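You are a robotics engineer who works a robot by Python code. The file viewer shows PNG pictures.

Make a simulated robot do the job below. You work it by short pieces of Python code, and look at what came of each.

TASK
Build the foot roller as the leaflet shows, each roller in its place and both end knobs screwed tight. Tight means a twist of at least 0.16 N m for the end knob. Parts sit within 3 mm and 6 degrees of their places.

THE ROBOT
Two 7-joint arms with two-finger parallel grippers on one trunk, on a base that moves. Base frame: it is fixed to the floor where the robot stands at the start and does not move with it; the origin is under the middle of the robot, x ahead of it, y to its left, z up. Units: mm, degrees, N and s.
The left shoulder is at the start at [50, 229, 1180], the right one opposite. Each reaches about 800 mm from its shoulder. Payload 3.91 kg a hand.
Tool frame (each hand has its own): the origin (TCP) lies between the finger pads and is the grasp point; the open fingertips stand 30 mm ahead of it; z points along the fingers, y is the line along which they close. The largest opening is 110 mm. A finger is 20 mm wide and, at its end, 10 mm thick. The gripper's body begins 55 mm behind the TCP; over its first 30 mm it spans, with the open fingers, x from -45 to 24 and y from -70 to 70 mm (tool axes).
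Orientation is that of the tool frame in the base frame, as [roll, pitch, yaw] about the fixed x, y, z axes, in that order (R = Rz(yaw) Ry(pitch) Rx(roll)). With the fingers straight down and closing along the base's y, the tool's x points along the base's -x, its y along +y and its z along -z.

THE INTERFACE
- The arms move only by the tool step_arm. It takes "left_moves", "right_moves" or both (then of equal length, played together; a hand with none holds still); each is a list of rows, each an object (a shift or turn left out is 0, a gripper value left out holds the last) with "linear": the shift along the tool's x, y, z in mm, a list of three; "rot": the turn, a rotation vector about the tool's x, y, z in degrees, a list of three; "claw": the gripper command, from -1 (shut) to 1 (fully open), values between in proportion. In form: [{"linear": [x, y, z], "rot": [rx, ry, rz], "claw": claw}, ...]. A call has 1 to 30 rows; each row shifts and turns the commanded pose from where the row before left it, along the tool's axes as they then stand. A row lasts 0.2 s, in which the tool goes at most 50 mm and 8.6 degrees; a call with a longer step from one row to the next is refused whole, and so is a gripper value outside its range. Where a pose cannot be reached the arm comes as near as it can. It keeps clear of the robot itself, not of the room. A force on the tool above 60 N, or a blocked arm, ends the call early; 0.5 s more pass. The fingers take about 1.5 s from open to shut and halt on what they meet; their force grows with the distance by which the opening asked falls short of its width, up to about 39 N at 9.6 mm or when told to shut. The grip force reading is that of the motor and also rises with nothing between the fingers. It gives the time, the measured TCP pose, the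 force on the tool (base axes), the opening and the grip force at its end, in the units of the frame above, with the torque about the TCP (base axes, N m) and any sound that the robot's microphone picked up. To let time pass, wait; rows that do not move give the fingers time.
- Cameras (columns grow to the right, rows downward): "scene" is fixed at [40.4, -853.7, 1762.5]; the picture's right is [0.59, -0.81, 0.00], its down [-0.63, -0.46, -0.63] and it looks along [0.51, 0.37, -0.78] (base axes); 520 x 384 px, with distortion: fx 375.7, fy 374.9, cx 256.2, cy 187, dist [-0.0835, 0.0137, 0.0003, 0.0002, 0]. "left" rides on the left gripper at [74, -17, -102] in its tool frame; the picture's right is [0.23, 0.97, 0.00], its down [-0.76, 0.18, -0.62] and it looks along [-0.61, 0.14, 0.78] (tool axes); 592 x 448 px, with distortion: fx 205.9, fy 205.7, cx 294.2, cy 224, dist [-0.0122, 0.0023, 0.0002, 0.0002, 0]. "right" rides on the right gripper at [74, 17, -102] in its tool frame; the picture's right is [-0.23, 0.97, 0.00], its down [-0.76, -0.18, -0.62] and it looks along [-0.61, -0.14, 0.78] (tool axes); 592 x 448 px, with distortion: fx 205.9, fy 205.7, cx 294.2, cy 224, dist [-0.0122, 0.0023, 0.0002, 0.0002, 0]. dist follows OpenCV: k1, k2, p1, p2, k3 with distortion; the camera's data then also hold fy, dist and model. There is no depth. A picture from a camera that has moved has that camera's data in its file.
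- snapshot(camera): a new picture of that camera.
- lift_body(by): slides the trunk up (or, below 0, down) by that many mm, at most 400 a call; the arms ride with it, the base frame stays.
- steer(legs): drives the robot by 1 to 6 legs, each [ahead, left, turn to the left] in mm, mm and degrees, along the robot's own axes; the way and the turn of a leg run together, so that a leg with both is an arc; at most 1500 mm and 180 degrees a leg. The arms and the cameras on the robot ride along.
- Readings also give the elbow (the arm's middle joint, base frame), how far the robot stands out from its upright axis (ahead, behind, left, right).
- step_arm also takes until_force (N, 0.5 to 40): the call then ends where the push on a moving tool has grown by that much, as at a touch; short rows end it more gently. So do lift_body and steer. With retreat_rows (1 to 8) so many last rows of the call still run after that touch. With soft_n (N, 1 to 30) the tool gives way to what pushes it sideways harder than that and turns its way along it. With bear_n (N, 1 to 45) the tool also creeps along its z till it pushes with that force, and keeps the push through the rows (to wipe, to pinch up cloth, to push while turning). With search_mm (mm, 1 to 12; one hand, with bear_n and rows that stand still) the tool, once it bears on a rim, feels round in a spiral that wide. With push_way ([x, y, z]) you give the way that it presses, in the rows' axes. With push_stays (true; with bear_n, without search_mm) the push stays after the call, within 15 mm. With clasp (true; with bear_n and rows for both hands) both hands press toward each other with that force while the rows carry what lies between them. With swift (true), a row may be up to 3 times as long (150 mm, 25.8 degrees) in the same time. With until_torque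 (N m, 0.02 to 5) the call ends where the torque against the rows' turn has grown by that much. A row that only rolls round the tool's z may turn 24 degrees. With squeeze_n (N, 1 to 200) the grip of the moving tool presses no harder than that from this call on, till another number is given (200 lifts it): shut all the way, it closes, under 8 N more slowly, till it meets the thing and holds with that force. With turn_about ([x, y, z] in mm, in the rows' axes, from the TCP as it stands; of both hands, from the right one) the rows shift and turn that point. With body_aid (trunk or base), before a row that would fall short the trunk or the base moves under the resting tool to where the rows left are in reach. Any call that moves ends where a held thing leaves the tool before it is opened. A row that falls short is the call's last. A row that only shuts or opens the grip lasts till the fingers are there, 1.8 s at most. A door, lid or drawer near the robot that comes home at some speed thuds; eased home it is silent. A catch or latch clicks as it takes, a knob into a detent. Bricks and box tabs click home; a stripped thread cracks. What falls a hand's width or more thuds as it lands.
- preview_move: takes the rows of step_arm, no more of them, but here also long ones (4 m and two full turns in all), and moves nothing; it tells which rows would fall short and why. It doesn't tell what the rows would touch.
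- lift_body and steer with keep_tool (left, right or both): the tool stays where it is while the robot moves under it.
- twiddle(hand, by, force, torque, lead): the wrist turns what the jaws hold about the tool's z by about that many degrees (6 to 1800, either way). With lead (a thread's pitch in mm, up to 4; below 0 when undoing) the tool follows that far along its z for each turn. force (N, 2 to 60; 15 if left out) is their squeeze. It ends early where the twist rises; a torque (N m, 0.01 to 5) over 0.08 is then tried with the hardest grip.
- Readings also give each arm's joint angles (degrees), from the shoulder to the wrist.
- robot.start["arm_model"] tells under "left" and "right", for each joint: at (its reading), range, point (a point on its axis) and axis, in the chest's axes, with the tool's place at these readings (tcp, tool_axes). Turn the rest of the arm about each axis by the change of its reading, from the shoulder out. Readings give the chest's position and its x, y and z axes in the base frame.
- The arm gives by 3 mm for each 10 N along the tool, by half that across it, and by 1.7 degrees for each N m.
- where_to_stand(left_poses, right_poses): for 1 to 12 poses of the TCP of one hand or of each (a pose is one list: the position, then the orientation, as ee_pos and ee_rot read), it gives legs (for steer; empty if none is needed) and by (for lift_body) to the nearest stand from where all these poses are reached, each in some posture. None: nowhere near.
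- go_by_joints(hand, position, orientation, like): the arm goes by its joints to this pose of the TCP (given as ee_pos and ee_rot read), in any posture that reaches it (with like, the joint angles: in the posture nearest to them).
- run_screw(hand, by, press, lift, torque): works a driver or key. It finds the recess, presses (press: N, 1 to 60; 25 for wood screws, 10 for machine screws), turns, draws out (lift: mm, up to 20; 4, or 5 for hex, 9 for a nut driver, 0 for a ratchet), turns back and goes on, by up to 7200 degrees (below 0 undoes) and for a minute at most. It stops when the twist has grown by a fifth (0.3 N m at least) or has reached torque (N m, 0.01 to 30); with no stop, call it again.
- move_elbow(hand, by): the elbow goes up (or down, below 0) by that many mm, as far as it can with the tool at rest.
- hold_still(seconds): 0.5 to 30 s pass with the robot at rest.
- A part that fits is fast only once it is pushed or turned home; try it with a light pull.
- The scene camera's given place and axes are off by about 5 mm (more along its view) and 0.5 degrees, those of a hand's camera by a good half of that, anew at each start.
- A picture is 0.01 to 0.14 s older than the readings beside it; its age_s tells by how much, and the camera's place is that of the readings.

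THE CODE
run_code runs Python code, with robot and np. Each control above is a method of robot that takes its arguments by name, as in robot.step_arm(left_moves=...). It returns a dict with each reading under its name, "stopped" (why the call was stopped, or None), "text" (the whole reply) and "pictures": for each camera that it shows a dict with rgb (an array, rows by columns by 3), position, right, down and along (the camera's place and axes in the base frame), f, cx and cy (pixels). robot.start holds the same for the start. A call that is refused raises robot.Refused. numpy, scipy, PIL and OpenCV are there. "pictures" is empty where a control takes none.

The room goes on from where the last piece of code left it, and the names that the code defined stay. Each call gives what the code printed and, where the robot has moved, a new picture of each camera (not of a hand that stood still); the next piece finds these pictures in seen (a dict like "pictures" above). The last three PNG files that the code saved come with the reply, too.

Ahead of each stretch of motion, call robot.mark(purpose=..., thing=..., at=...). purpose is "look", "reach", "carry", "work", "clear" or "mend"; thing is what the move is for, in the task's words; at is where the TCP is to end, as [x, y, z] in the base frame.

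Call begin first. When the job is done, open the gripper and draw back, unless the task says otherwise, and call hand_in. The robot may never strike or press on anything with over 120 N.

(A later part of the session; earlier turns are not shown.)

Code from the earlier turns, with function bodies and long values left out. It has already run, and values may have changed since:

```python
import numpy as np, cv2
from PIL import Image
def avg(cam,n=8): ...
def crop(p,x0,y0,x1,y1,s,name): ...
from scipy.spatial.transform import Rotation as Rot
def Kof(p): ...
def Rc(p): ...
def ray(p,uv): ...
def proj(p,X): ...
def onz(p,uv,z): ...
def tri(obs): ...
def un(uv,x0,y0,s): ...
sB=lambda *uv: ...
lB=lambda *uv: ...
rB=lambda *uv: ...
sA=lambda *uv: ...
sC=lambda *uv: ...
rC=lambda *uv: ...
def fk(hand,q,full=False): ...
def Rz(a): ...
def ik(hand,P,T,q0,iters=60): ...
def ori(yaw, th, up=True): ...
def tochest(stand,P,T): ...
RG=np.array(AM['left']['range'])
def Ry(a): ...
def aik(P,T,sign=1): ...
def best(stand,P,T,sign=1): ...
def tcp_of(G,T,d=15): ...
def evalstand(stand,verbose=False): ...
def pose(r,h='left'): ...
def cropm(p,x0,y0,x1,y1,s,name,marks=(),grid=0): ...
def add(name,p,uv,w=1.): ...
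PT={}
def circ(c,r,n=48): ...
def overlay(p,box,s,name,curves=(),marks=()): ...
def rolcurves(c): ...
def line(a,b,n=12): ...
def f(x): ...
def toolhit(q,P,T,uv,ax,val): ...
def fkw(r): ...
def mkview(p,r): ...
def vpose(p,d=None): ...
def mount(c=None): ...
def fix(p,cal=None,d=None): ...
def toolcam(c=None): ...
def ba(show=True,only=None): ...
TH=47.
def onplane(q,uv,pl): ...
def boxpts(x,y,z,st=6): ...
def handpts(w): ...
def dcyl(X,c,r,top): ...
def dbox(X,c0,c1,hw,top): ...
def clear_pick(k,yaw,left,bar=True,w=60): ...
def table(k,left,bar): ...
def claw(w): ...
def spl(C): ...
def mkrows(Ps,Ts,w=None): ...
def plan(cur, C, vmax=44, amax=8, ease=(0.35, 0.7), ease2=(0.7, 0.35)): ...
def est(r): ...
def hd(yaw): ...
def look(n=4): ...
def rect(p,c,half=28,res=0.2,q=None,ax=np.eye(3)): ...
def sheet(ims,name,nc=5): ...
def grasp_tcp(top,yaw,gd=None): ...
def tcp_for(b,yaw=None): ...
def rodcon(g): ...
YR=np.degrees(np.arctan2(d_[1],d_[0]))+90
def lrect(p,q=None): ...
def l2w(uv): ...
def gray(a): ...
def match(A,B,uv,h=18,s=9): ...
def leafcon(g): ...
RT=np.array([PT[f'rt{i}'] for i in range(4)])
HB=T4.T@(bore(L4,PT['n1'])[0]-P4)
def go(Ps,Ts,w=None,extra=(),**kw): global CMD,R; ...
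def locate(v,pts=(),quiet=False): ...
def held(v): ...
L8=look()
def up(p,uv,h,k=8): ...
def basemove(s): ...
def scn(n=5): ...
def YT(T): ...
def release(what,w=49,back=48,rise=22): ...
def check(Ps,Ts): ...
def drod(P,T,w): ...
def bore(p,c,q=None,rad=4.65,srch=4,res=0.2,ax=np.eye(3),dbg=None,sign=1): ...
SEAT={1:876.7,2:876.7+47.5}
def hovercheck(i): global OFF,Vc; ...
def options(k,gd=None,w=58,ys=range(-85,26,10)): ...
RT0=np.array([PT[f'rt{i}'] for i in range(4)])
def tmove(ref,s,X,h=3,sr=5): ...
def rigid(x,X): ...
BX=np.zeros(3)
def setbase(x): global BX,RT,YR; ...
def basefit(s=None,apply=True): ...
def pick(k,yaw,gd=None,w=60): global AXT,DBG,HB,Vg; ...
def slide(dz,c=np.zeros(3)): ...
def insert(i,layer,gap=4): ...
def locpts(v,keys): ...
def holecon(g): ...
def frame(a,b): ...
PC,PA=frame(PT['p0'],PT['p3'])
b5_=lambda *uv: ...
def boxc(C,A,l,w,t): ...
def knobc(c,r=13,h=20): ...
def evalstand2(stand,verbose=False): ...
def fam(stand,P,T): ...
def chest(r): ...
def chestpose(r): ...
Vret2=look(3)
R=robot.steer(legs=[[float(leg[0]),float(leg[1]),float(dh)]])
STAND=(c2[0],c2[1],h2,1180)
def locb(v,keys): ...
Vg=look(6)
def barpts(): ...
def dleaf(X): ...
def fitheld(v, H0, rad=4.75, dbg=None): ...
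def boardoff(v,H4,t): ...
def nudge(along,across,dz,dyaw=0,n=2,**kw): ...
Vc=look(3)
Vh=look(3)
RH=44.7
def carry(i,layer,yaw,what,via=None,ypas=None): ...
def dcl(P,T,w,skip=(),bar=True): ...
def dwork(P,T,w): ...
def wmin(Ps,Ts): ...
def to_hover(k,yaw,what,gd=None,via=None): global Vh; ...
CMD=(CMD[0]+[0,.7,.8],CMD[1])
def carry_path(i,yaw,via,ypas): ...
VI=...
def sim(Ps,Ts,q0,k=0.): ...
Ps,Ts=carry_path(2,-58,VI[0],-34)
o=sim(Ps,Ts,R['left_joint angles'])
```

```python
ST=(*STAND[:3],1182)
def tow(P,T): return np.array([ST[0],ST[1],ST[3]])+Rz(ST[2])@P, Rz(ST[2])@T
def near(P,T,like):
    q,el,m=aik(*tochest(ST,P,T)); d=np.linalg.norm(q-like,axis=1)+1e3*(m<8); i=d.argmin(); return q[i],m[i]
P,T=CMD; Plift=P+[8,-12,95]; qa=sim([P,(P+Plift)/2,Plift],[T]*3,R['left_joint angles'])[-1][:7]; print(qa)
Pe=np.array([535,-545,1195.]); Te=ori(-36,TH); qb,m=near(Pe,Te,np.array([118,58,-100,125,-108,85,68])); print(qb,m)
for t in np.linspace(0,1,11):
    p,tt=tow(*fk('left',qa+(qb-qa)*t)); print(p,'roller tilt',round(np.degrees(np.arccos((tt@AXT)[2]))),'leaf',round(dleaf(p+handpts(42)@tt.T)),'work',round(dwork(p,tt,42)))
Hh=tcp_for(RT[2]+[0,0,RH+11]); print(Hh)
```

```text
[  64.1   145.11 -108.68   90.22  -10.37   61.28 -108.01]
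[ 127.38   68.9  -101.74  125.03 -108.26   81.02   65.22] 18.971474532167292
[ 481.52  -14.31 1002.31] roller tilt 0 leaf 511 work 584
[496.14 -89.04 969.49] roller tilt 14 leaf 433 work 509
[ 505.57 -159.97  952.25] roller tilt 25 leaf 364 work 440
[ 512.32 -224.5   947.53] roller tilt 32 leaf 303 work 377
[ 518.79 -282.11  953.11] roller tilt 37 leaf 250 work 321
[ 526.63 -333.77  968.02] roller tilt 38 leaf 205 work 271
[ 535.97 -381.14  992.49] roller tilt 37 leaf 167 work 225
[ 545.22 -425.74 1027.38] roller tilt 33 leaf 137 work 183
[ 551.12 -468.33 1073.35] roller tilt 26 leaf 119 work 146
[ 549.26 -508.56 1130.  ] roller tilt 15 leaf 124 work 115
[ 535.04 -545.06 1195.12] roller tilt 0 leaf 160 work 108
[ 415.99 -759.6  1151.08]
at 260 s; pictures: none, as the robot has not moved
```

```python
P,T=CMD; Plift=P+[10,-15,80]; qa=sim([P,(P+Plift)/2,Plift],[T]*3,R['left_joint angles'])[-1][:7]; print(qa)
for Pe,ye in(([600,-200,1020],-55),([610,-290,1050],-52)):
  Pe=np.array(Pe,float); Te=ori(ye,TH)
  for like in([105,120,-125,108,-60,40,-50],[120,115,-130,108,-75,45,-35]):
    qb,m=near(Pe,Te,np.array(like)); path=[tow(*fk('left',qa+(qb-qa)*t)) for t in np.linspace(0,1,11)]
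    print(Pe,qb.round(0),round(m),'zmin',round(min(p[2] for p,_ in path)),'tilt',round(max(np.degrees(np.arccos(min(1,(t@AXT)[2]))) for _,t in path)))
    Hh=tcp_for(RT[2]+[0,0,RH+11]); pas=tcp_for(RT[0]+[0,0,RH+30]); u=hd(YR+90)
    C=[[*Pe,ye,TH],[600,-430,1130,-48,TH],[*(pas+80*u-10*hd(YR)+[0,0,8]),-33,TH],[*(np.r_[Hh[:2],pas[2]+4]+u*44-5*hd(YR)),YR,TH],[*(Hh+u*7+[0,0,10]),YR,TH],[*Hh,YR,TH]]
    Ps,Ts=plan((Pe,Te),C); print('   ->',sim(Ps,Ts,qb)[-1].round(0))
```

```text
[  65.65  143.94 -110.49   90.16  -10.81   59.67 -108.73]
[ 600. -200. 1020.] [100. 131. -99. 108. -67.  53. -43.] 16 zmin 967 tilt 7
   -> [  98.   17.  -81.   99. -129.  107.   92.  348.  303.   44.]
[ 600. -200. 1020.] [ 112.  133. -101.  108.  -74.   61.  -40.] 14 zmin 963 tilt 8
   -> [ 107.   18.  -92.   99. -120.   99.   97.  337.  305.   90.]
[ 610. -290. 1050.] [ 98. 122. -95. 117. -81.  48. -16.] 25 zmin 960 tilt 12
   -> [ 102.   18.  -86.   99. -125.  103.   94.  344.  305.   64.]
[ 610. -290. 1050.] [ 114.  123. -102.  117.  -87.   57.  -15.] 24 zmin 952 tilt 14
   -> [ 112.   18.  -97.   99. -116.   95.   99.  331.  304.  108.]
at 260 s; pictures: none, as the robot has not moved
```

```python
E=tcp_for([*RT[2,:2],SEAT[4]+RH]); robot.mark(purpose='carry',thing='brown roller onto rod 3 (layer 4)',at=[float(a) for a in E])
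P,T=CMD; Ps=[P+(Plift-P)*np.array([a*a,a*a,a]) for a in(0,.2,.6,1)]; go(Ps,[T]*4)
Pe=np.array([600,-200,1020.]); Te=ori(-55,TH); qb,m=near(Pe,Te,np.array([106,131,-100,108,-70,56,-42]))
R=robot.go_by_joints(hand='left',position=[float(a) for a in Pe],orientation=[float(a) for a in Rot.from_matrix(Te).as_euler('xyz',degrees=True)],like=[float(a) for a in qb])
print(R['time'],R['stopped'],est(R)[0],R['left_joint angles'],R['left_width'],np.degrees(Rot.from_matrix(est(R)[1]@Te.T).as_rotvec()))
CMD=(Pe,Te)
Hh=tcp_for(RT[2]+[0,0,RH+11]); pas=tcp_for(RT[0]+[0,0,RH+30]); u=hd(YR+90)
C=[[*Pe,-55,TH],[600,-430,1140,-48,TH],[*(pas+80*u-10*hd(YR)+[0,0,8]),-33,TH],[*(np.r_[Hh[:2],pas[2]+4]+u*44-5*hd(YR)),YR,TH],[*(Hh+u*7+[0,0,10]),YR,TH],[*Hh,YR,TH]]
Ps,Ts=plan(CMD,C,ease2=(.6,.25,.08))
Bd=np.array([(1-t)*(a+Ta@HB)+t*(b+Tb@HB) for a,b,Ta,Tb in zip(Ps[:-1],Ps[1:],Ts[:-1],Ts[1:]) for t in(0,.25,.5,.75)])
low=min(b[2]-RH-RT[j,2] for b in Bd for j in range(4) if np.linalg.norm((b-RT[j])[:2])<36); print(low); assert low>9
check(Ps+[E],Ts+[Ts[-1]]); go(Ps,Ts); hovercheck(2)
```

```text
t=260.8 n=3 stop=None tcp=[482.82 -17.69 988.08] err=[-0.7  -0.38  0.77] aerr=[ 0.02 -0.2   0.  ] F=[-0.2, 0.4, -0.4] M=[0.02, 0.01, 0.01] w=40.0 g=39.3 q=[65.9, 144.3, -110.3, 90.5, -11.2, 59.6, -108.5] chest=1181.7
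262.8 None [ 600.96 -199.46 1020.65] [102.4, 131.4, -99.5, 107.5, -68.1, 54.2, -42.6] 40.0 [-0.05 -0.16  0.07]
11.6754992660683
t=266.8 n=18 stop=None tcp=[ 418.19 -762.32 1152.13] err=[ 2.2  -2.72  1.05] aerr=[ 0.07 -0.1  -0.22] F=[-0.3, 0.0, -0.1] M=[-0.01, -0.04, -0.01] w=40.0 g=38.1 q=[104.6, 17.8, -89.0, 98.2, -122.3, 100.6, 95.2] chest=1183.1
located 20 rms 0.06 d [-0.12  0.07 -0.06 -0.03  0.01  0.06] -fk [-0.72  0.67 -0.49]
slip [-0.15  0.03 -0.16] OFF [ 1.56 -2.19 56.72] cmd-act [-1.79  2.22 -1.  ] tilt [0.14 0.01]
at 267 s; pictures: scene, left, a.png
```

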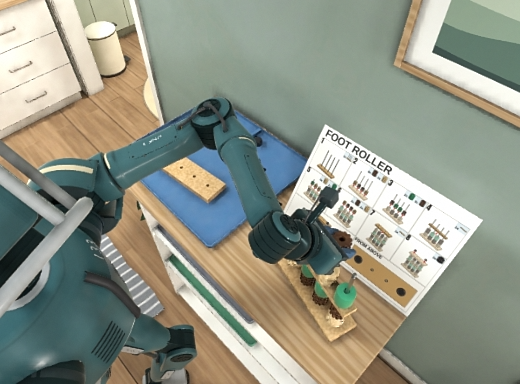

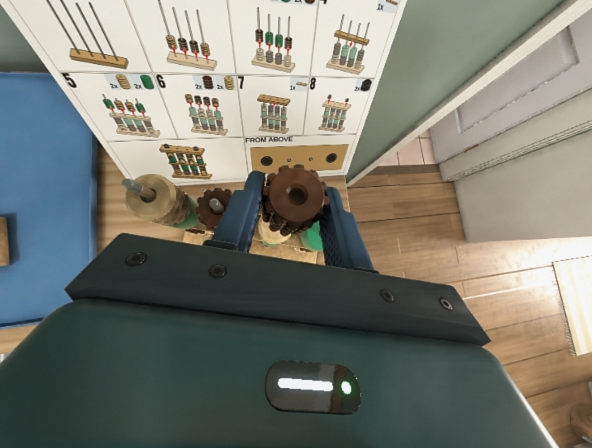

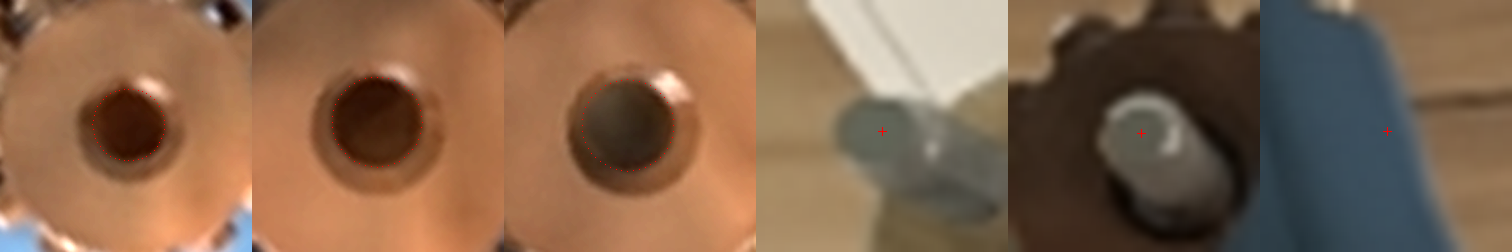

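```python
e1=vpose(Vc)[0]-CMD[0]; CMD=(CMD[0]+.55*e1,CMD[1])
insert(2,4)
release('brown roller (layer 4, rod 3)',47)
to_hover('n4',-28,'natural roller (layer 4)',gd=10,via=[[585,-490,1065,-45,TH],[700,-290,1030,-36,TH]])
```

```text
t=268.6 n=7 stop=None tcp=[ 416.3  -759.19 1121.48] err=[ 0.57 -0.15 -0.15] aerr=[-0.11 -0.25 -0.27] F=[2.2, -2.7, 1.6] M=[-0.08, -0.07, -0.04] w=40.0 g=38.5 q=[101.7, 18.5, -91.0, 101.0, -125.2, 99.7, 98.3] chest=1183.1
t=269.7 n=4 stop=None tcp=[ 416.18 -758.3  1078.48] err=[0.05 1.24 1.2 ] aerr=[-0.06 -0.2  -0.32] F=[-0.7, -4.0, 1.5] M=[-0.02, -0.03, -0.04] w=40.0 g=38.9 q=[97.6, 18.7, -94.1, 102.3, -129.4, 97.6, 101.4] chest=1183.1
t=271.3 n=4 stop=None tcp=[ 373.61 -737.63 1097.56] err=[ 1.15  2.01 -1.72] aerr=[-0.11 -0.2   0.24] F=[-0.7, -0.2, -0.5] M=[0.0, 0.01, 0.01] w=47.1 g=0.1 q=[103.8, 16.1, -95.3, 108.4, -122.0, 102.0, 109.2] chest=1179.8
clear 25.3 work 15.6 leaflet 96 wrist 246
t=275.8 n=20 stop=None tcp=[770.8  -89.2  961.58] err=[-0.85 -0.3  -0.88] aerr=[-0.02  0.06 -0.01] F=[-0.5, 0.1, 0.9] M=[0.01, 0.01, 0.0] w=62.2 g=0.1 q=[117.3, 109.6, -120.3, 63.4, -66.9, 42.3, -41.2] chest=1183.4
moves (-2.1,3.9|0.94) (0.3,11.4|0.73) (-0.9,3.8|0.86) (-2.2,3.2|0.93) (-2.0,4.0|0.94) (-2.3,4.4|0.90)
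base [-2.1   3.88  0.03]
at 276 s; pictures: scene, left, b.png
```

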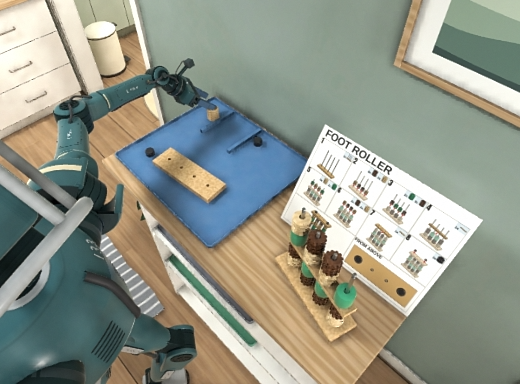

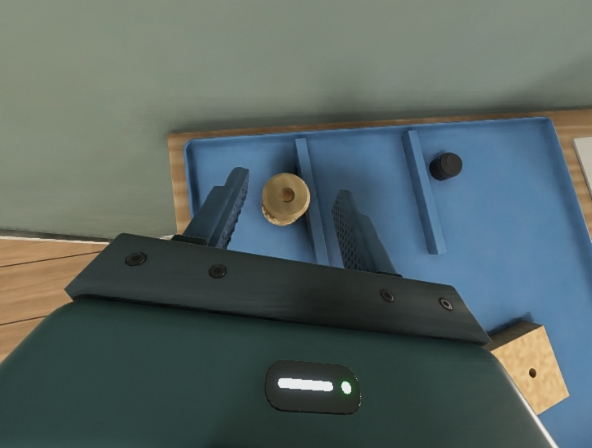

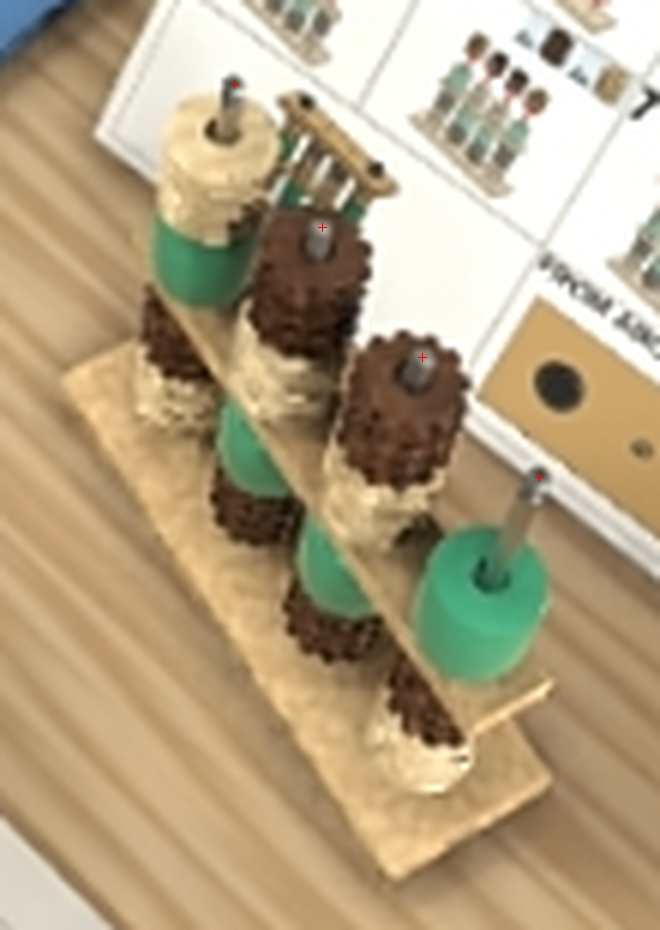

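```python
Vw3=Vh; BXk=BX.copy()
pick('n4',-28,gd=10,w=58)
carry(3,4,-28,'natural roller onto rod 4 (layer 4)',via=[[690,-300,1110,-36,TH],[600,-470,1175,-42,TH]],ypas=-32)
```

```text
seen [ 3.05 -1.96 -0.15] 4.67 0.21
clear (np.float64(5.0), 'rib0')
t=278.1 n=6 stop=None tcp=[784.47 -95.2  911.14] err=[0.47 0.27 0.82] aerr=[-0.05 -0.02 -0.13] F=[0.2, 0.2, 0.4] M=[-0.03, 0.02, -0.01] w=40.6 g=39.0 q=[129.1, 105.1, -142.1, 55.0, -52.8, 35.9, -52.1] chest=1183.3
HB [ 7.79  0.28 10.42] [295.2  195.95] 4.62 0.31 moved [ 1.2  -0.22  0.  ]
over rods 11.6 clear 19.7 leaflet 135
t=283.4 n=25 stop=None tcp=[ 391.43 -811.68 1170.6 ] err=[-0.35  0.59  0.79] aerr=[-0.04  0.22 -0.05] F=[0.8, 0.0, 0.0] M=[-0.03, 0.01, -0.01] w=40.6 g=38.7 q=[108.2, 7.3, -90.8, 85.3, -118.9, 98.4, 94.0] chest=1182.1
located 21 rms 0.05 d [ 0.22  0.14 -0.22 -0.02  0.    0.01] -fk [ 0.31  1.04 -0.24]
slip [0.07 0.02 0.08] OFF [-0.06  1.4  55.99] cmd-act [ 0.14 -1.48 -0.33] tilt [0.25 0.01]
at 283 s; pictures: scene, left, a.png
```

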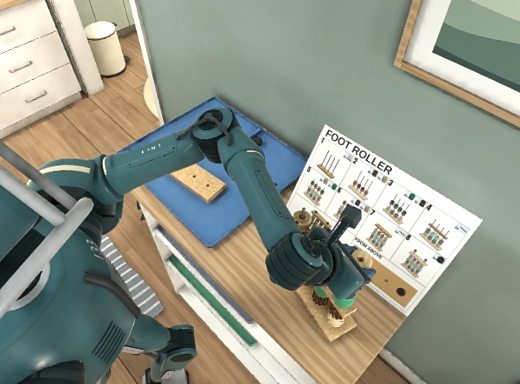

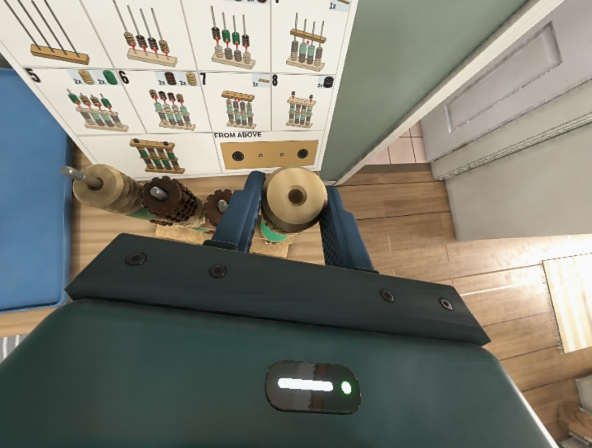

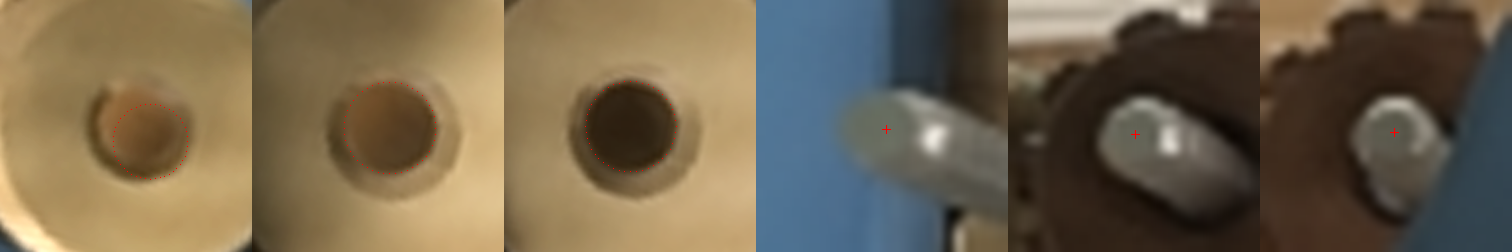

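```python
insert(3,4)
release('natural roller (layer 4, rod 4)',47)
Vret4=look(4)
GP=PC+PA@[12,0,0]; GP[2]=898.5; HP=GP+[0,0,55]; yp=-93.
P,T=CMD; u=hd(YR+90); e=np.r_[RT[0,:2],P[2]]-76*hd(YR)+80*u
C=[[*P,YR,TH],[*(P+110*u-18*hd(YR)),YR,TH],[*e,-38,44],[520,-470,1080,-65,25],[545,-320,1020,-88,5],[*(HP+[0,-8,35]),yp,0],[*HP,yp,0]]
Ps,Ts=plan(CMD,C,ease=(.5,)); ws=np.interp(np.arange(1,len(Ps)),[0,8,len(Ps)-3],[47,47,96])
print(len(Ps),[round(dwork(P,T,w)) for P,T,w in zip(Ps[1:],Ts[1:],ws)],round(wmin(Ps,Ts)),round(min(dleaf(P+handpts(96)@T.T) for P,T in zip(Ps,Ts))))
back=[GP,GP+[0,0,100],np.array([530,-400,1170.]),np.array([480,-630,1195.]),np.array([434,-750,1150.]),np.array([434,-750,1112.])]; Tback=[ori(y,0) for y in(yp,yp,-100,-112,-114.4,-114.4)]
print(robot.preview_move(left_moves=mkrows(Ps+back,Ts+Tback))['text']); print(sim(Ps,Ts,R['left_joint angles'])[-1].round(0))
```

```text
t=285.3 n=7 stop=None tcp=[ 390.16 -813.03 1139.74] err=[-1.62  0.05 -0.07] aerr=[ 0.06  0.02 -0.03] F=[1.2, 2.0, 0.5] M=[0.09, -0.09, 0.02] w=40.6 g=39.4 q=[105.5, 7.1, -92.8, 86.7, -121.2, 97.2, 96.6] chest=1182.1
t=286.7 n=5 stop=None tcp=[ 390.51 -813.06 1082.29] err=[-1.2  -0.72  0.57] aerr=[-0.1  -0.19  0.08] F=[3.3, -0.1, 1.7] M=[-0.02, -0.08, 0.03] w=40.6 g=38.2 q=[100.2, 7.3, -96.8, 89.1, -126.0, 94.7, 101.6] chest=1182.1
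t=288.2 n=4 stop=None tcp=[ 345.44 -791.82 1105.1 ] err=[-2.56  0.69  1.39] aerr=[-0.19 -0.23 -0.02] F=[0.2, -0.5, 0.4] M=[-0.03, 0.01, -0.03] w=47.3 g=0.1 q=[103.4, 5.6, -94.5, 95.7, -121.9, 101.1, 106.8] chest=1181.9
19 [18, 27, 26, 25, 33, 34, 53, 79, 105, 133, 166, 196, 212, 234, 261, 289, 306, 311] 250 137
every row is in reach
[  97.  113. -102.  117.  -95.   86.  -44.  -53.  521.  -17.]
at 288 s; pictures: scene, left
```

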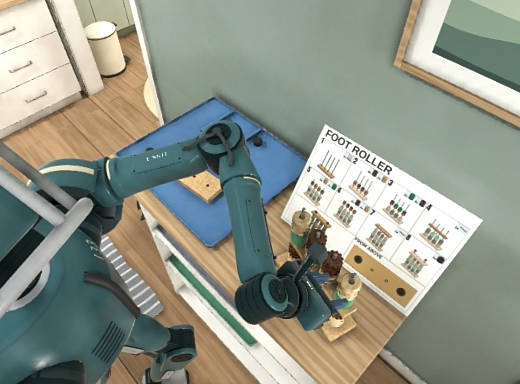

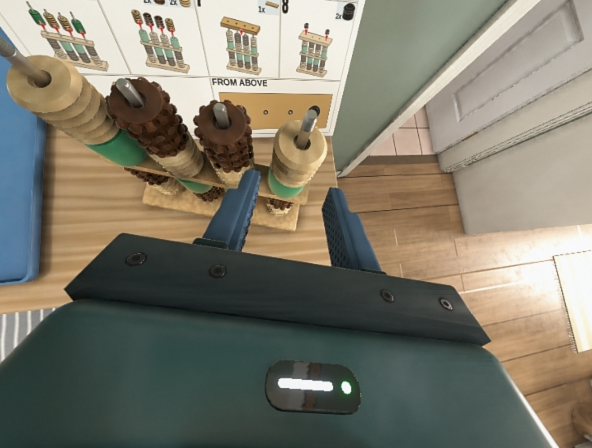

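```python
robot.mark(purpose='reach',thing='top plate',at=[float(a) for a in GP])
go(Ps,Ts,ws); Vh=look(4); locb(Vh,['p0','p1','p2','p3']); Pa,Ta=vpose(Vh); e1=Pa-CMD[0]; print('act',Pa,'e1',e1)
s8=scn(8); basefit(s8,apply=False)
locate(Vret4); ims=[]
for j in(1,2,3):
    uv=proj(fix(Vret4),RT[j]); u_,v_=int(round(uv[0])),int(round(uv[1])); ims.append(overlay(Vret4,(u_-18,v_-18,u_+18,v_+18),10,None,[circ(RT[j],2.7 if j<3 else 3.3,20)],[RT[j]]))
sheet(ims,'a.png'); overlay(s8,(265,195,375,350),6,'b.png',[],list(RT))
```

```text
t=292.3 n=18 stop=None tcp=[ 534.3  -230.65  953.32] err=[-2.    1.21 -0.18] aerr=[-0.18  0.22  0.07] F=[1.0, 0.7, 0.0] M=[-0.03, -0.02, 0.03] w=95.6 g=0.0 q=[99.7, 114.1, -103.7, 117.3, -95.5, 87.5, -44.2] chest=1181.3
located 4 rms 0.09 d [ 0.4  -1.05 -0.01  0.   -0.    0.01]
act [ 534.67 -231.01  953.34] e1 [-1.64  0.85 -0.16]
moves (-2.0,3.9|0.94) (0.3,11.6|0.70) (-2.0,4.0|0.87) (-2.2,3.2|0.93) (-2.1,4.3|0.95) (-1.9,4.3|0.92)
base [-2.05  3.94 -0.06]
located 8 rms 0.05 d [ 0.44  0.34 -0.39 -0.03  0.01  0.03] -fk [ 0.42  1.41 -0.48]
at 292 s; pictures: scene, left, a.png, b.png
```

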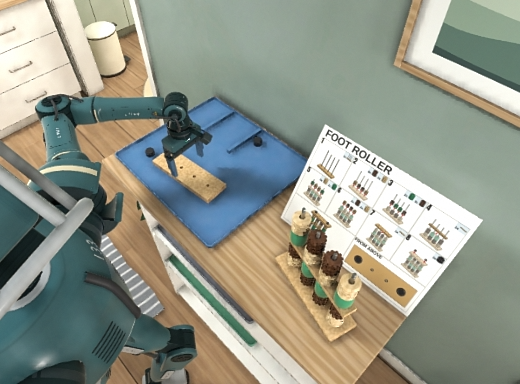

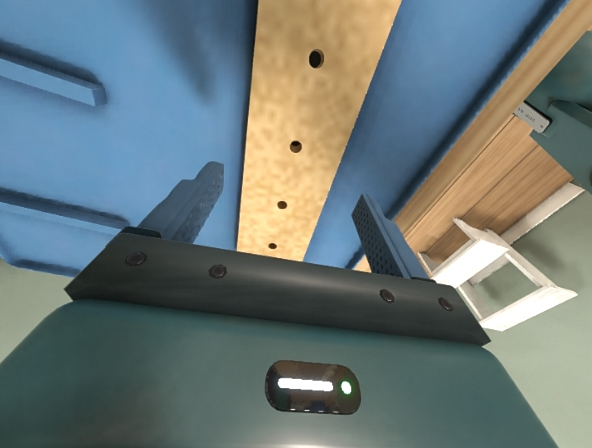

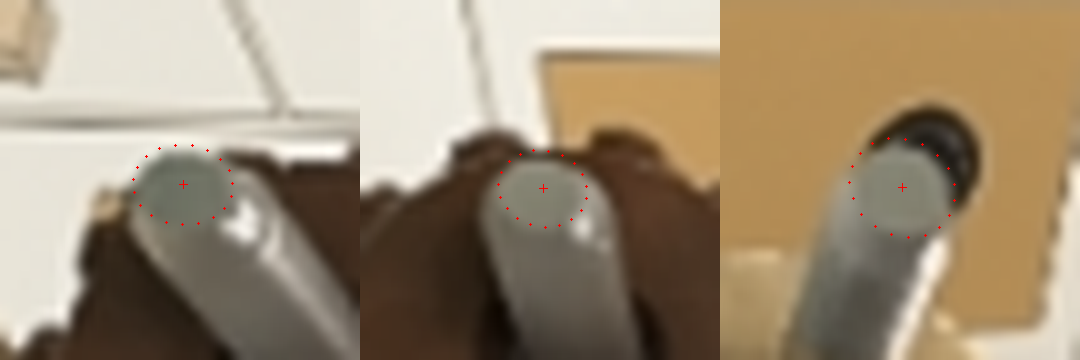

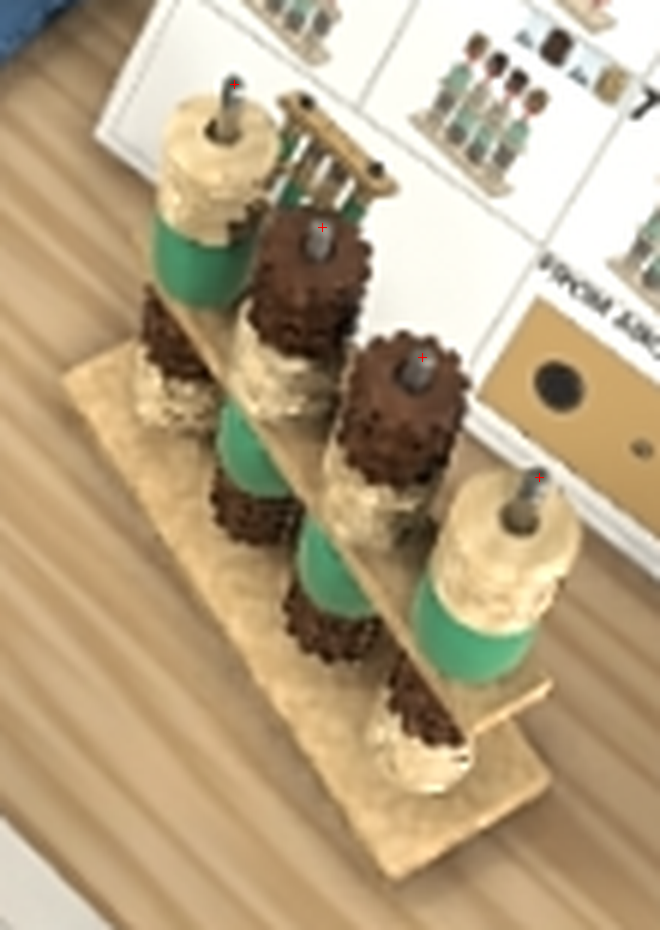

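```python
tgt=GP-.7*e1
Ps,Ts=plan(CMD,[[*CMD[0],yp,0],[*(tgt+[0,0,30]),yp,0],[*tgt,yp,0]],vmax=20,ease=(.6,),ease2=(.55,.2))
go(Ps,Ts,96,extra=[{'claw':-1}]); assert 74<R['left_width']<80
Vg=look(6); Pa,Ta=vpose(Vg); H0=np.array([Ta.T@(PT[k]-Pa) for k in('p0','p1','p2')]); print(H0); dbg=[]; H4=fitheld(Vg,H0,dbg=dbg); sheet(dbg,'a.png'); PLON=False
```

```text
t=294.7 n=6 stop=None tcp=[ 535.66 -231.39  898.26] err=[-1.79  1.06 -0.35] aerr=[ 0.11 -0.18  0.05] F=[1.1, 0.3, 0.3] M=[-0.06, 0.1, 0.0] w=79.5 g=38.2 q=[96.8, 111.7, -112.4, 115.1, -99.5, 76.6, -43.0] chest=1180.1
[[ 75.96  -0.69  17.09]
 [ 17.95  -0.73  17.19]
 [-40.06  -0.78  17.29]]
  hole [74.54  0.65 17.09] 4.86 0.05 0.98
  hole [16.35  0.35 17.19] 4.86 0.05 0.88
  hole [-41.77   0.22  17.29] 4.76 0.04 0.93
  fit [74.53  0.6  16.78] [ 0.23 -0.08] [-0.04  0.01  0.1  -0.03 -0.06  0.02]
at 295 s; pictures: scene, left, a.png
```

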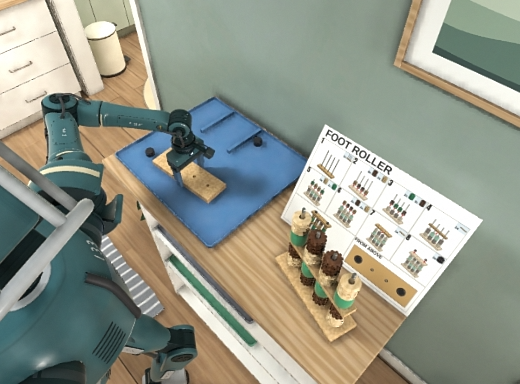

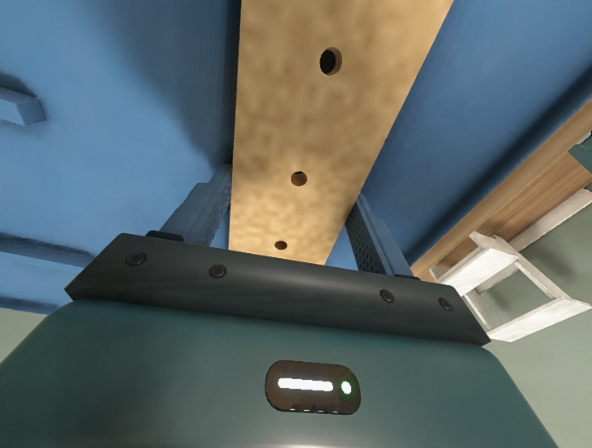

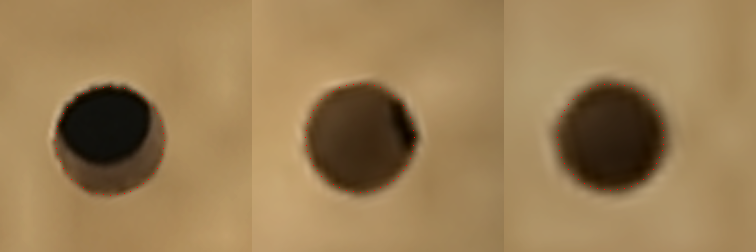

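```python
PTH=17.5; HM=H4[:3].copy(); hb=H4.mean(0)
def platepts(): return boxpts((hb[0]-125,hb[0]+125),(-40,40),(16.5,34.5),8)
y1=YR-90+.2; Tb=ori(y1,0); Hh=np.r_[RT.mean(0)[:2],RT[0,2]+PTH+8]-Tb@hb; print(Hh)
P,T=CMD
C=[[*P,yp,0],[*(P+[0,0,70]),yp,0],[P[0],P[1]-15,1060,yp,0],[535,-380,1185,-101,0],[480,-630,1197,-112,0],[*(Hh+[0,0,40]),y1,0],[*(Hh+[0,0,22]),y1,0],[*Hh,y1,0]]
Ps,Ts=plan(CMD,C,vmax=40,ease=(.3,.6),ease2=(.55,.25,.1))
cl=[min(dcyl(P+platepts()@T.T,RT[i],4,RT[i,2]) for i in range(4)) for P,T in zip(Ps,Ts)]; print(np.round(cl),min(dleaf(P+platepts()@T.T) for P,T in zip(Ps,Ts)),wmin(Ps,Ts)); assert min(cl[:-3])>25
check(Ps+[Hh-[0,0,42]],Ts+[Ts[-1]])
robot.mark(purpose='carry',thing='top plate onto the four rods',at=[float(a) for a in Hh-[0,0,41]])
go(Ps,Ts)
Vc=look(6); locate(Vc); dbg=[]; H4=fitheld(Vc,HM,dbg=dbg); sheet(dbg,'a.png'); d=boardoff(Vc,H4,PTH)
overlay(Vc,(300,30,365,95),12,'b.png',[circ(RT[3],3.2,24)],[RT[3]])
```

```text
[ 434.47 -750.14 1155.1 ]
[313. 313. 313. 309. 301. 287. 267. 242. 212. 179. 144. 109.  77.  51.  45.  47.  48.  48.  47.  40.  22.  12.   8.] 158.8229538498579 349.8726844429087
t=301.1 n=22 stop=None tcp=[ 432.59 -749.3  1152.61] err=[-1.88  0.84 -2.48] aerr=[ 0.21  0.05 -0.17] F=[0.3, -0.4, -2.5] M=[-0.03, 0.01, -0.02] w=79.5 g=39.2 q=[116.0, 14.8, -104.4, 64.9, -64.3, 94.5, -21.5] chest=1182.2
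located 12 rms 0.09 d [ 0.72 -1.14 -0.15 -0.06 -0.02  0.09] -fk [ 1.62  0.02 -0.06]
  hole [74.53  0.56 16.78] 4.87 0.04 0.81
  hole [16.49  0.29 16.87] 4.83 0.07 0.8
  hole [-41.45   0.14  16.95] 4.8 0.04 0.76
  fit [74.52  0.54 16.76] [ 0.21 -0.09] [-0.03  0.    0.08 -0.02 -0.05  0.02]
holes-tips (along,across,up) [-0.28 -0.86  5.37 -0.25 -0.73 19.88 -0.21 -0.63 19.92 -0.51 -0.56  5.51] act-cmd [-0.54  0.49 -2.59]
at 301 s; pictures: scene, left, a.png, b.png
```

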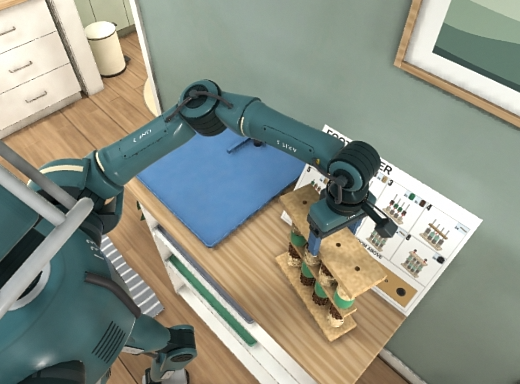

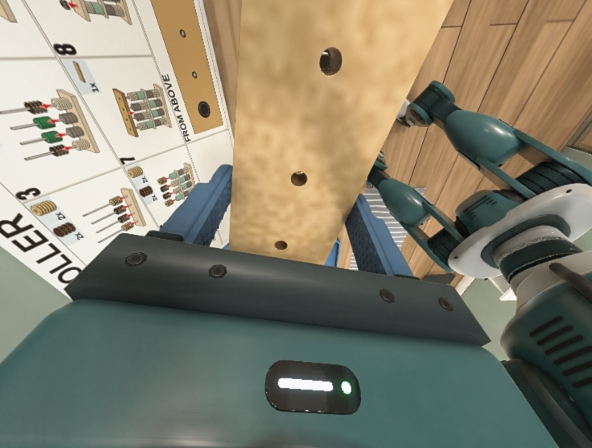

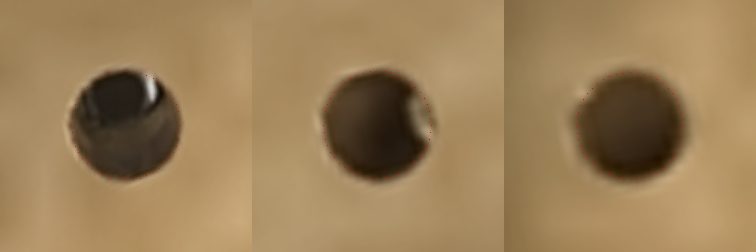

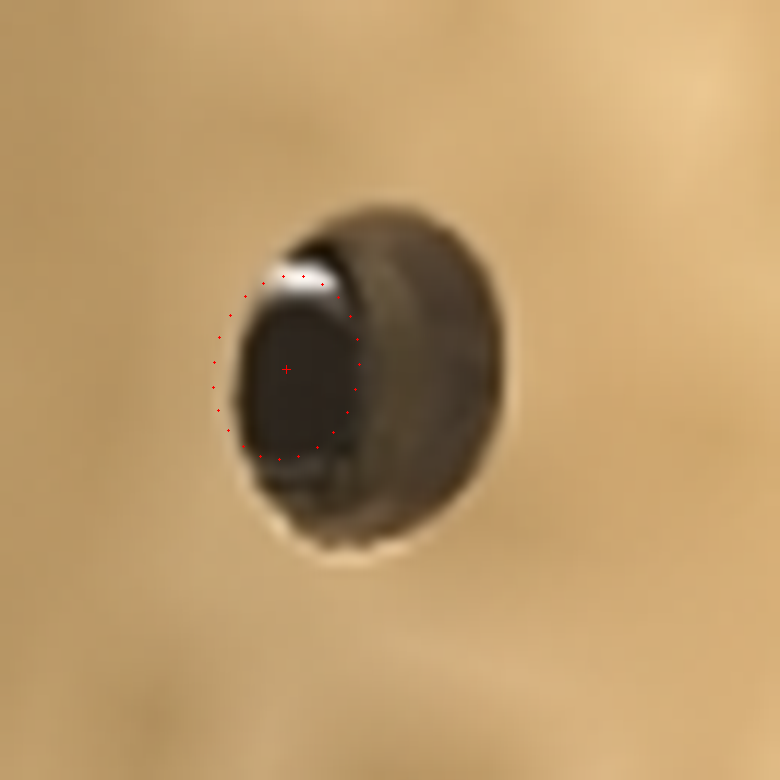

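```python
P,T=CMD; c=Rz(YR-90)@[.1,.7,0]; c2=Rz(YR-90)@[.1,1.2,0]
zs=[1.5,4,6.5,9,13,17,21,26,31,35,38,40.5,43]
go([P]+[P+(c if z<15 else c2)-[0,0,z] for z in zs],[T]*(len(zs)+1),until_force=6)
Vc=look(4); locate(Vc); P_,T_=vpose(Vc); d=boardoff(Vc,H4,PTH); print('plate top',(P_+T_@H4[1])[2])
overlay(Vc,(220,0,420,280),4,'b.png',[circ(RT[3],3.2,24),circ(RT[2],2.7,24)])
```

```text
t=303.3 n=13 stop=stopped in row 9 (left hand): the force on the tool changed by as much as was asked; the commanded pose now lies on the row's line, as far along as the tool got tcp=[ 432.96 -750.14 1135.26] err=[-2.57  0.6  23.17] aerr=[ 0.25  0.02 -0.16] F=[-0.6, 0.3, -2.1] M=[-0.04, -0.01, 0.0] w=79.5 g=38.5 q=[114.5, 15.4, -104.8, 66.5, -65.3, 92.8, -20.8] chest=1182.1
   >> stopped in row 9 (left hand): the force on the tool changed by as much as was asked; the commanded pose now lies on the row's line, as far along as the tool got
located 10 rms 0.06 d [ 0.26 -0.64 -0.42 -0.06 -0.01  0.04] -fk [ 0.76 -0.5  -0.24]
holes-tips (along,across,up) [  0.34  -0.93 -12.34   0.37  -0.77   2.2    0.41  -0.64   2.27   0.11  -0.54 -12.11] act-cmd [ 0.68 -0.09 -0.42]
plate top 1117.9372209277403
at 303 s; pictures: scene, left, b.png
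```

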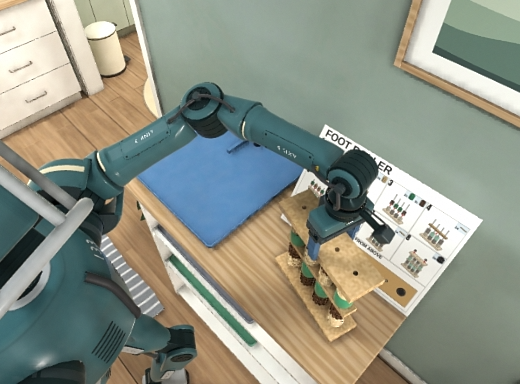

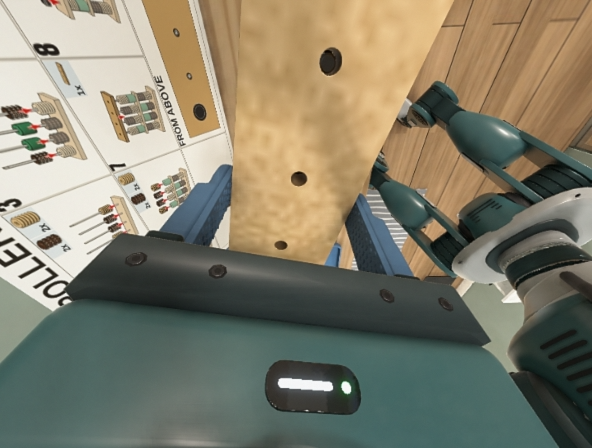

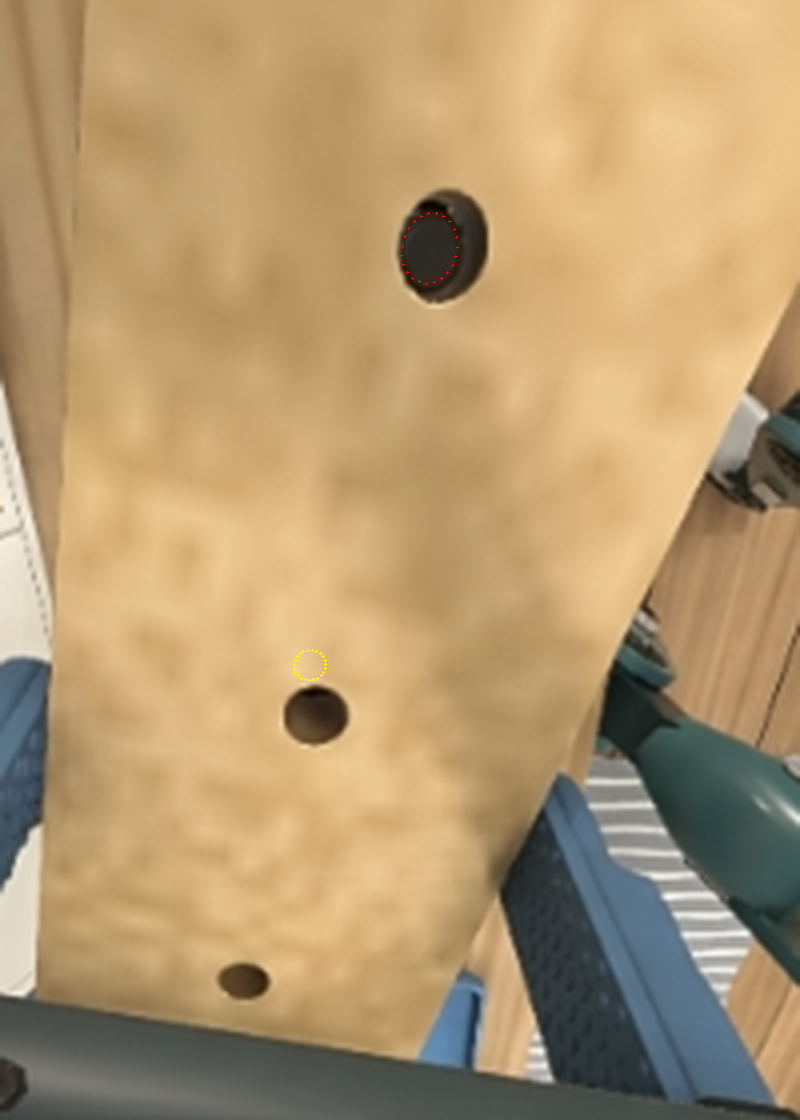

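```python
P,T=CMD; c=Rz(YR-90)@[-.2,.9,0]
zs=[0,1,3,6,9,13,17,20,22.5,25]
go([P]+[P+c-[0,0,z] for z in zs],[T]*(len(zs)+1),until_force=7)
Vc=look(4); locate(Vc); P_,T_=vpose(Vc); d=boardoff(Vc,H4,PTH); print('plate top',(P_+T_@H4[1])[2])
overlay(Vc,(220,0,420,280),4,'b.png',[circ(RT[3],3.2,24),circ(RT[2],2.7,24)])
```

```text
t=306.0 n=10 stop=stopped in row 10 (left hand): the force on the tool changed by as much as was asked; the commanded pose now lies on the row's line, as far along as the tool got tcp=[ 434.07 -750.12 1117.35] err=[0.21 0.2  7.08] aerr=[-0.06 -0.08  0.  ] F=[0.3, 0.6, 0.2] M=[0.0, -0.02, 0.0] w=79.5 g=38.7 q=[113.0, 15.9, -105.3, 67.9, -66.4, 90.9, -20.2] chest=1182.2
   >> stopped in row 10 (left hand): the force on the tool changed by as much as was asked; the commanded pose now lies on the row's line, as far along as the tool got
located 8 rms 0.07 d [ 0.25 -1.11 -0.3  -0.06 -0.01  0.03] -fk [ 0.92 -0.65 -0.68]
holes-tips (along,across,up) [  0.64   0.36 -30.19   0.67   0.53 -15.67   0.71   0.67 -15.62   0.41   0.78 -30.02] act-cmd [ 0.58 -0.88 -0.39]
plate top 1100.062850828617
at 306 s; pictures: scene, left, b.png
```

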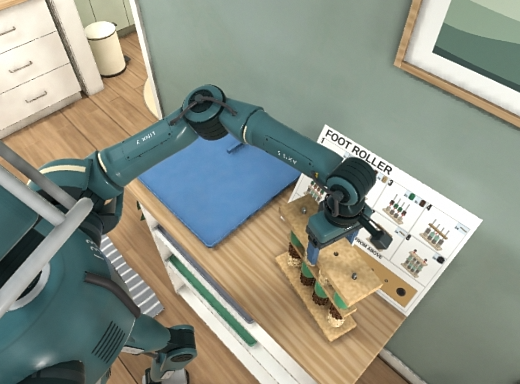

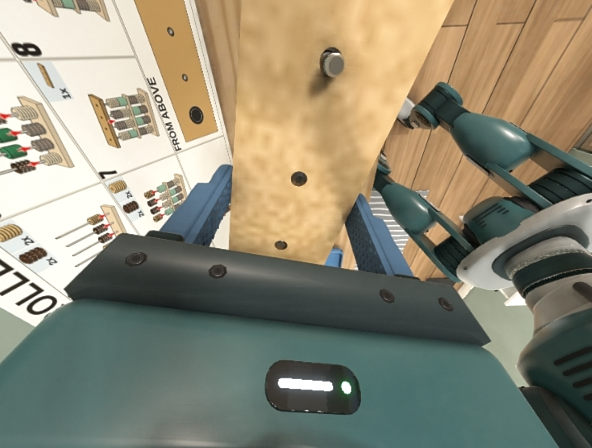

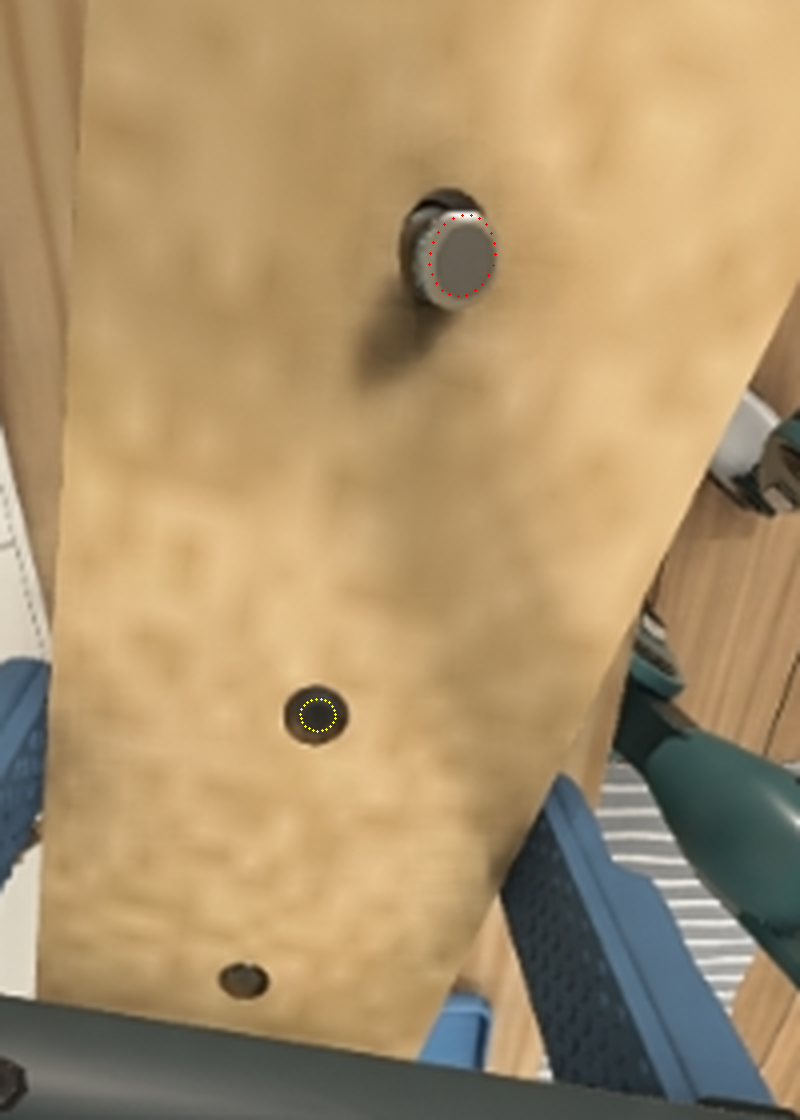

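```python
P,T=CMD; E=P+[0,0,42]
robot.mark(purpose='clear',thing='top plate',at=[float(a) for a in E])
go([E],[T],extra=[{'claw':claw(92)}]+mkrows([P+(E-P)*a for a in(0,.2,.6,1)],[T]*4))
Vtp=look(6); locate(Vtp); A=Rz(YR-90)
overlay(Vtp,(180,0,460,280),4,'a.png',boxc(np.r_[RT.mean(0)[:2],1100],A,125,39.5,17)[:1]+[circ([*RT[i,:2],1100],4.75,16) for i in(1,2)]+[circ(RT[3],3.2,16)])
# thread, seen from the side in a stored picture
q=fix(L8); d_=RT0[3]-q['position']; d_[2]=0; d_/=np.linalg.norm(d_); ax=np.stack([np.cross(d_,[0,0,1.]),[0,0,1.],-d_],1)
a=rect(L8,RT0[3]-4*d_-[0,0,8],12,.04,q,ax)
q=fix(Vret2); d_=RT[3]-q['position']
Image.fromarray(a).save('b.png')
overlay(Vw3,(0,205,190,290),6,'c.png',[line([x,-20,0],[x+.15*900,880,0],60) for x in(900,930,960)])
```

```text
t=307.5 n=4 stop=None tcp=[ 433.86 -750.05 1159.17] err=[-0.21  0.07 -0.18] aerr=[-0.02 -0.04 -0.04] F=[0.5, -0.6, 0.6] M=[-0.01, 0.04, 0.0] w=92.4 g=0.0 q=[116.0, 14.5, -103.4, 63.8, -64.8, 95.7, -21.9] chest=1182.2
located 11 rms 0.07 d [ 0.24 -0.65 -0.4  -0.07 -0.01  0.06] -fk [ 1.23 -0.1  -0.51]
at 307 s; pictures: scene, left, a.png, b.png, c.png
```

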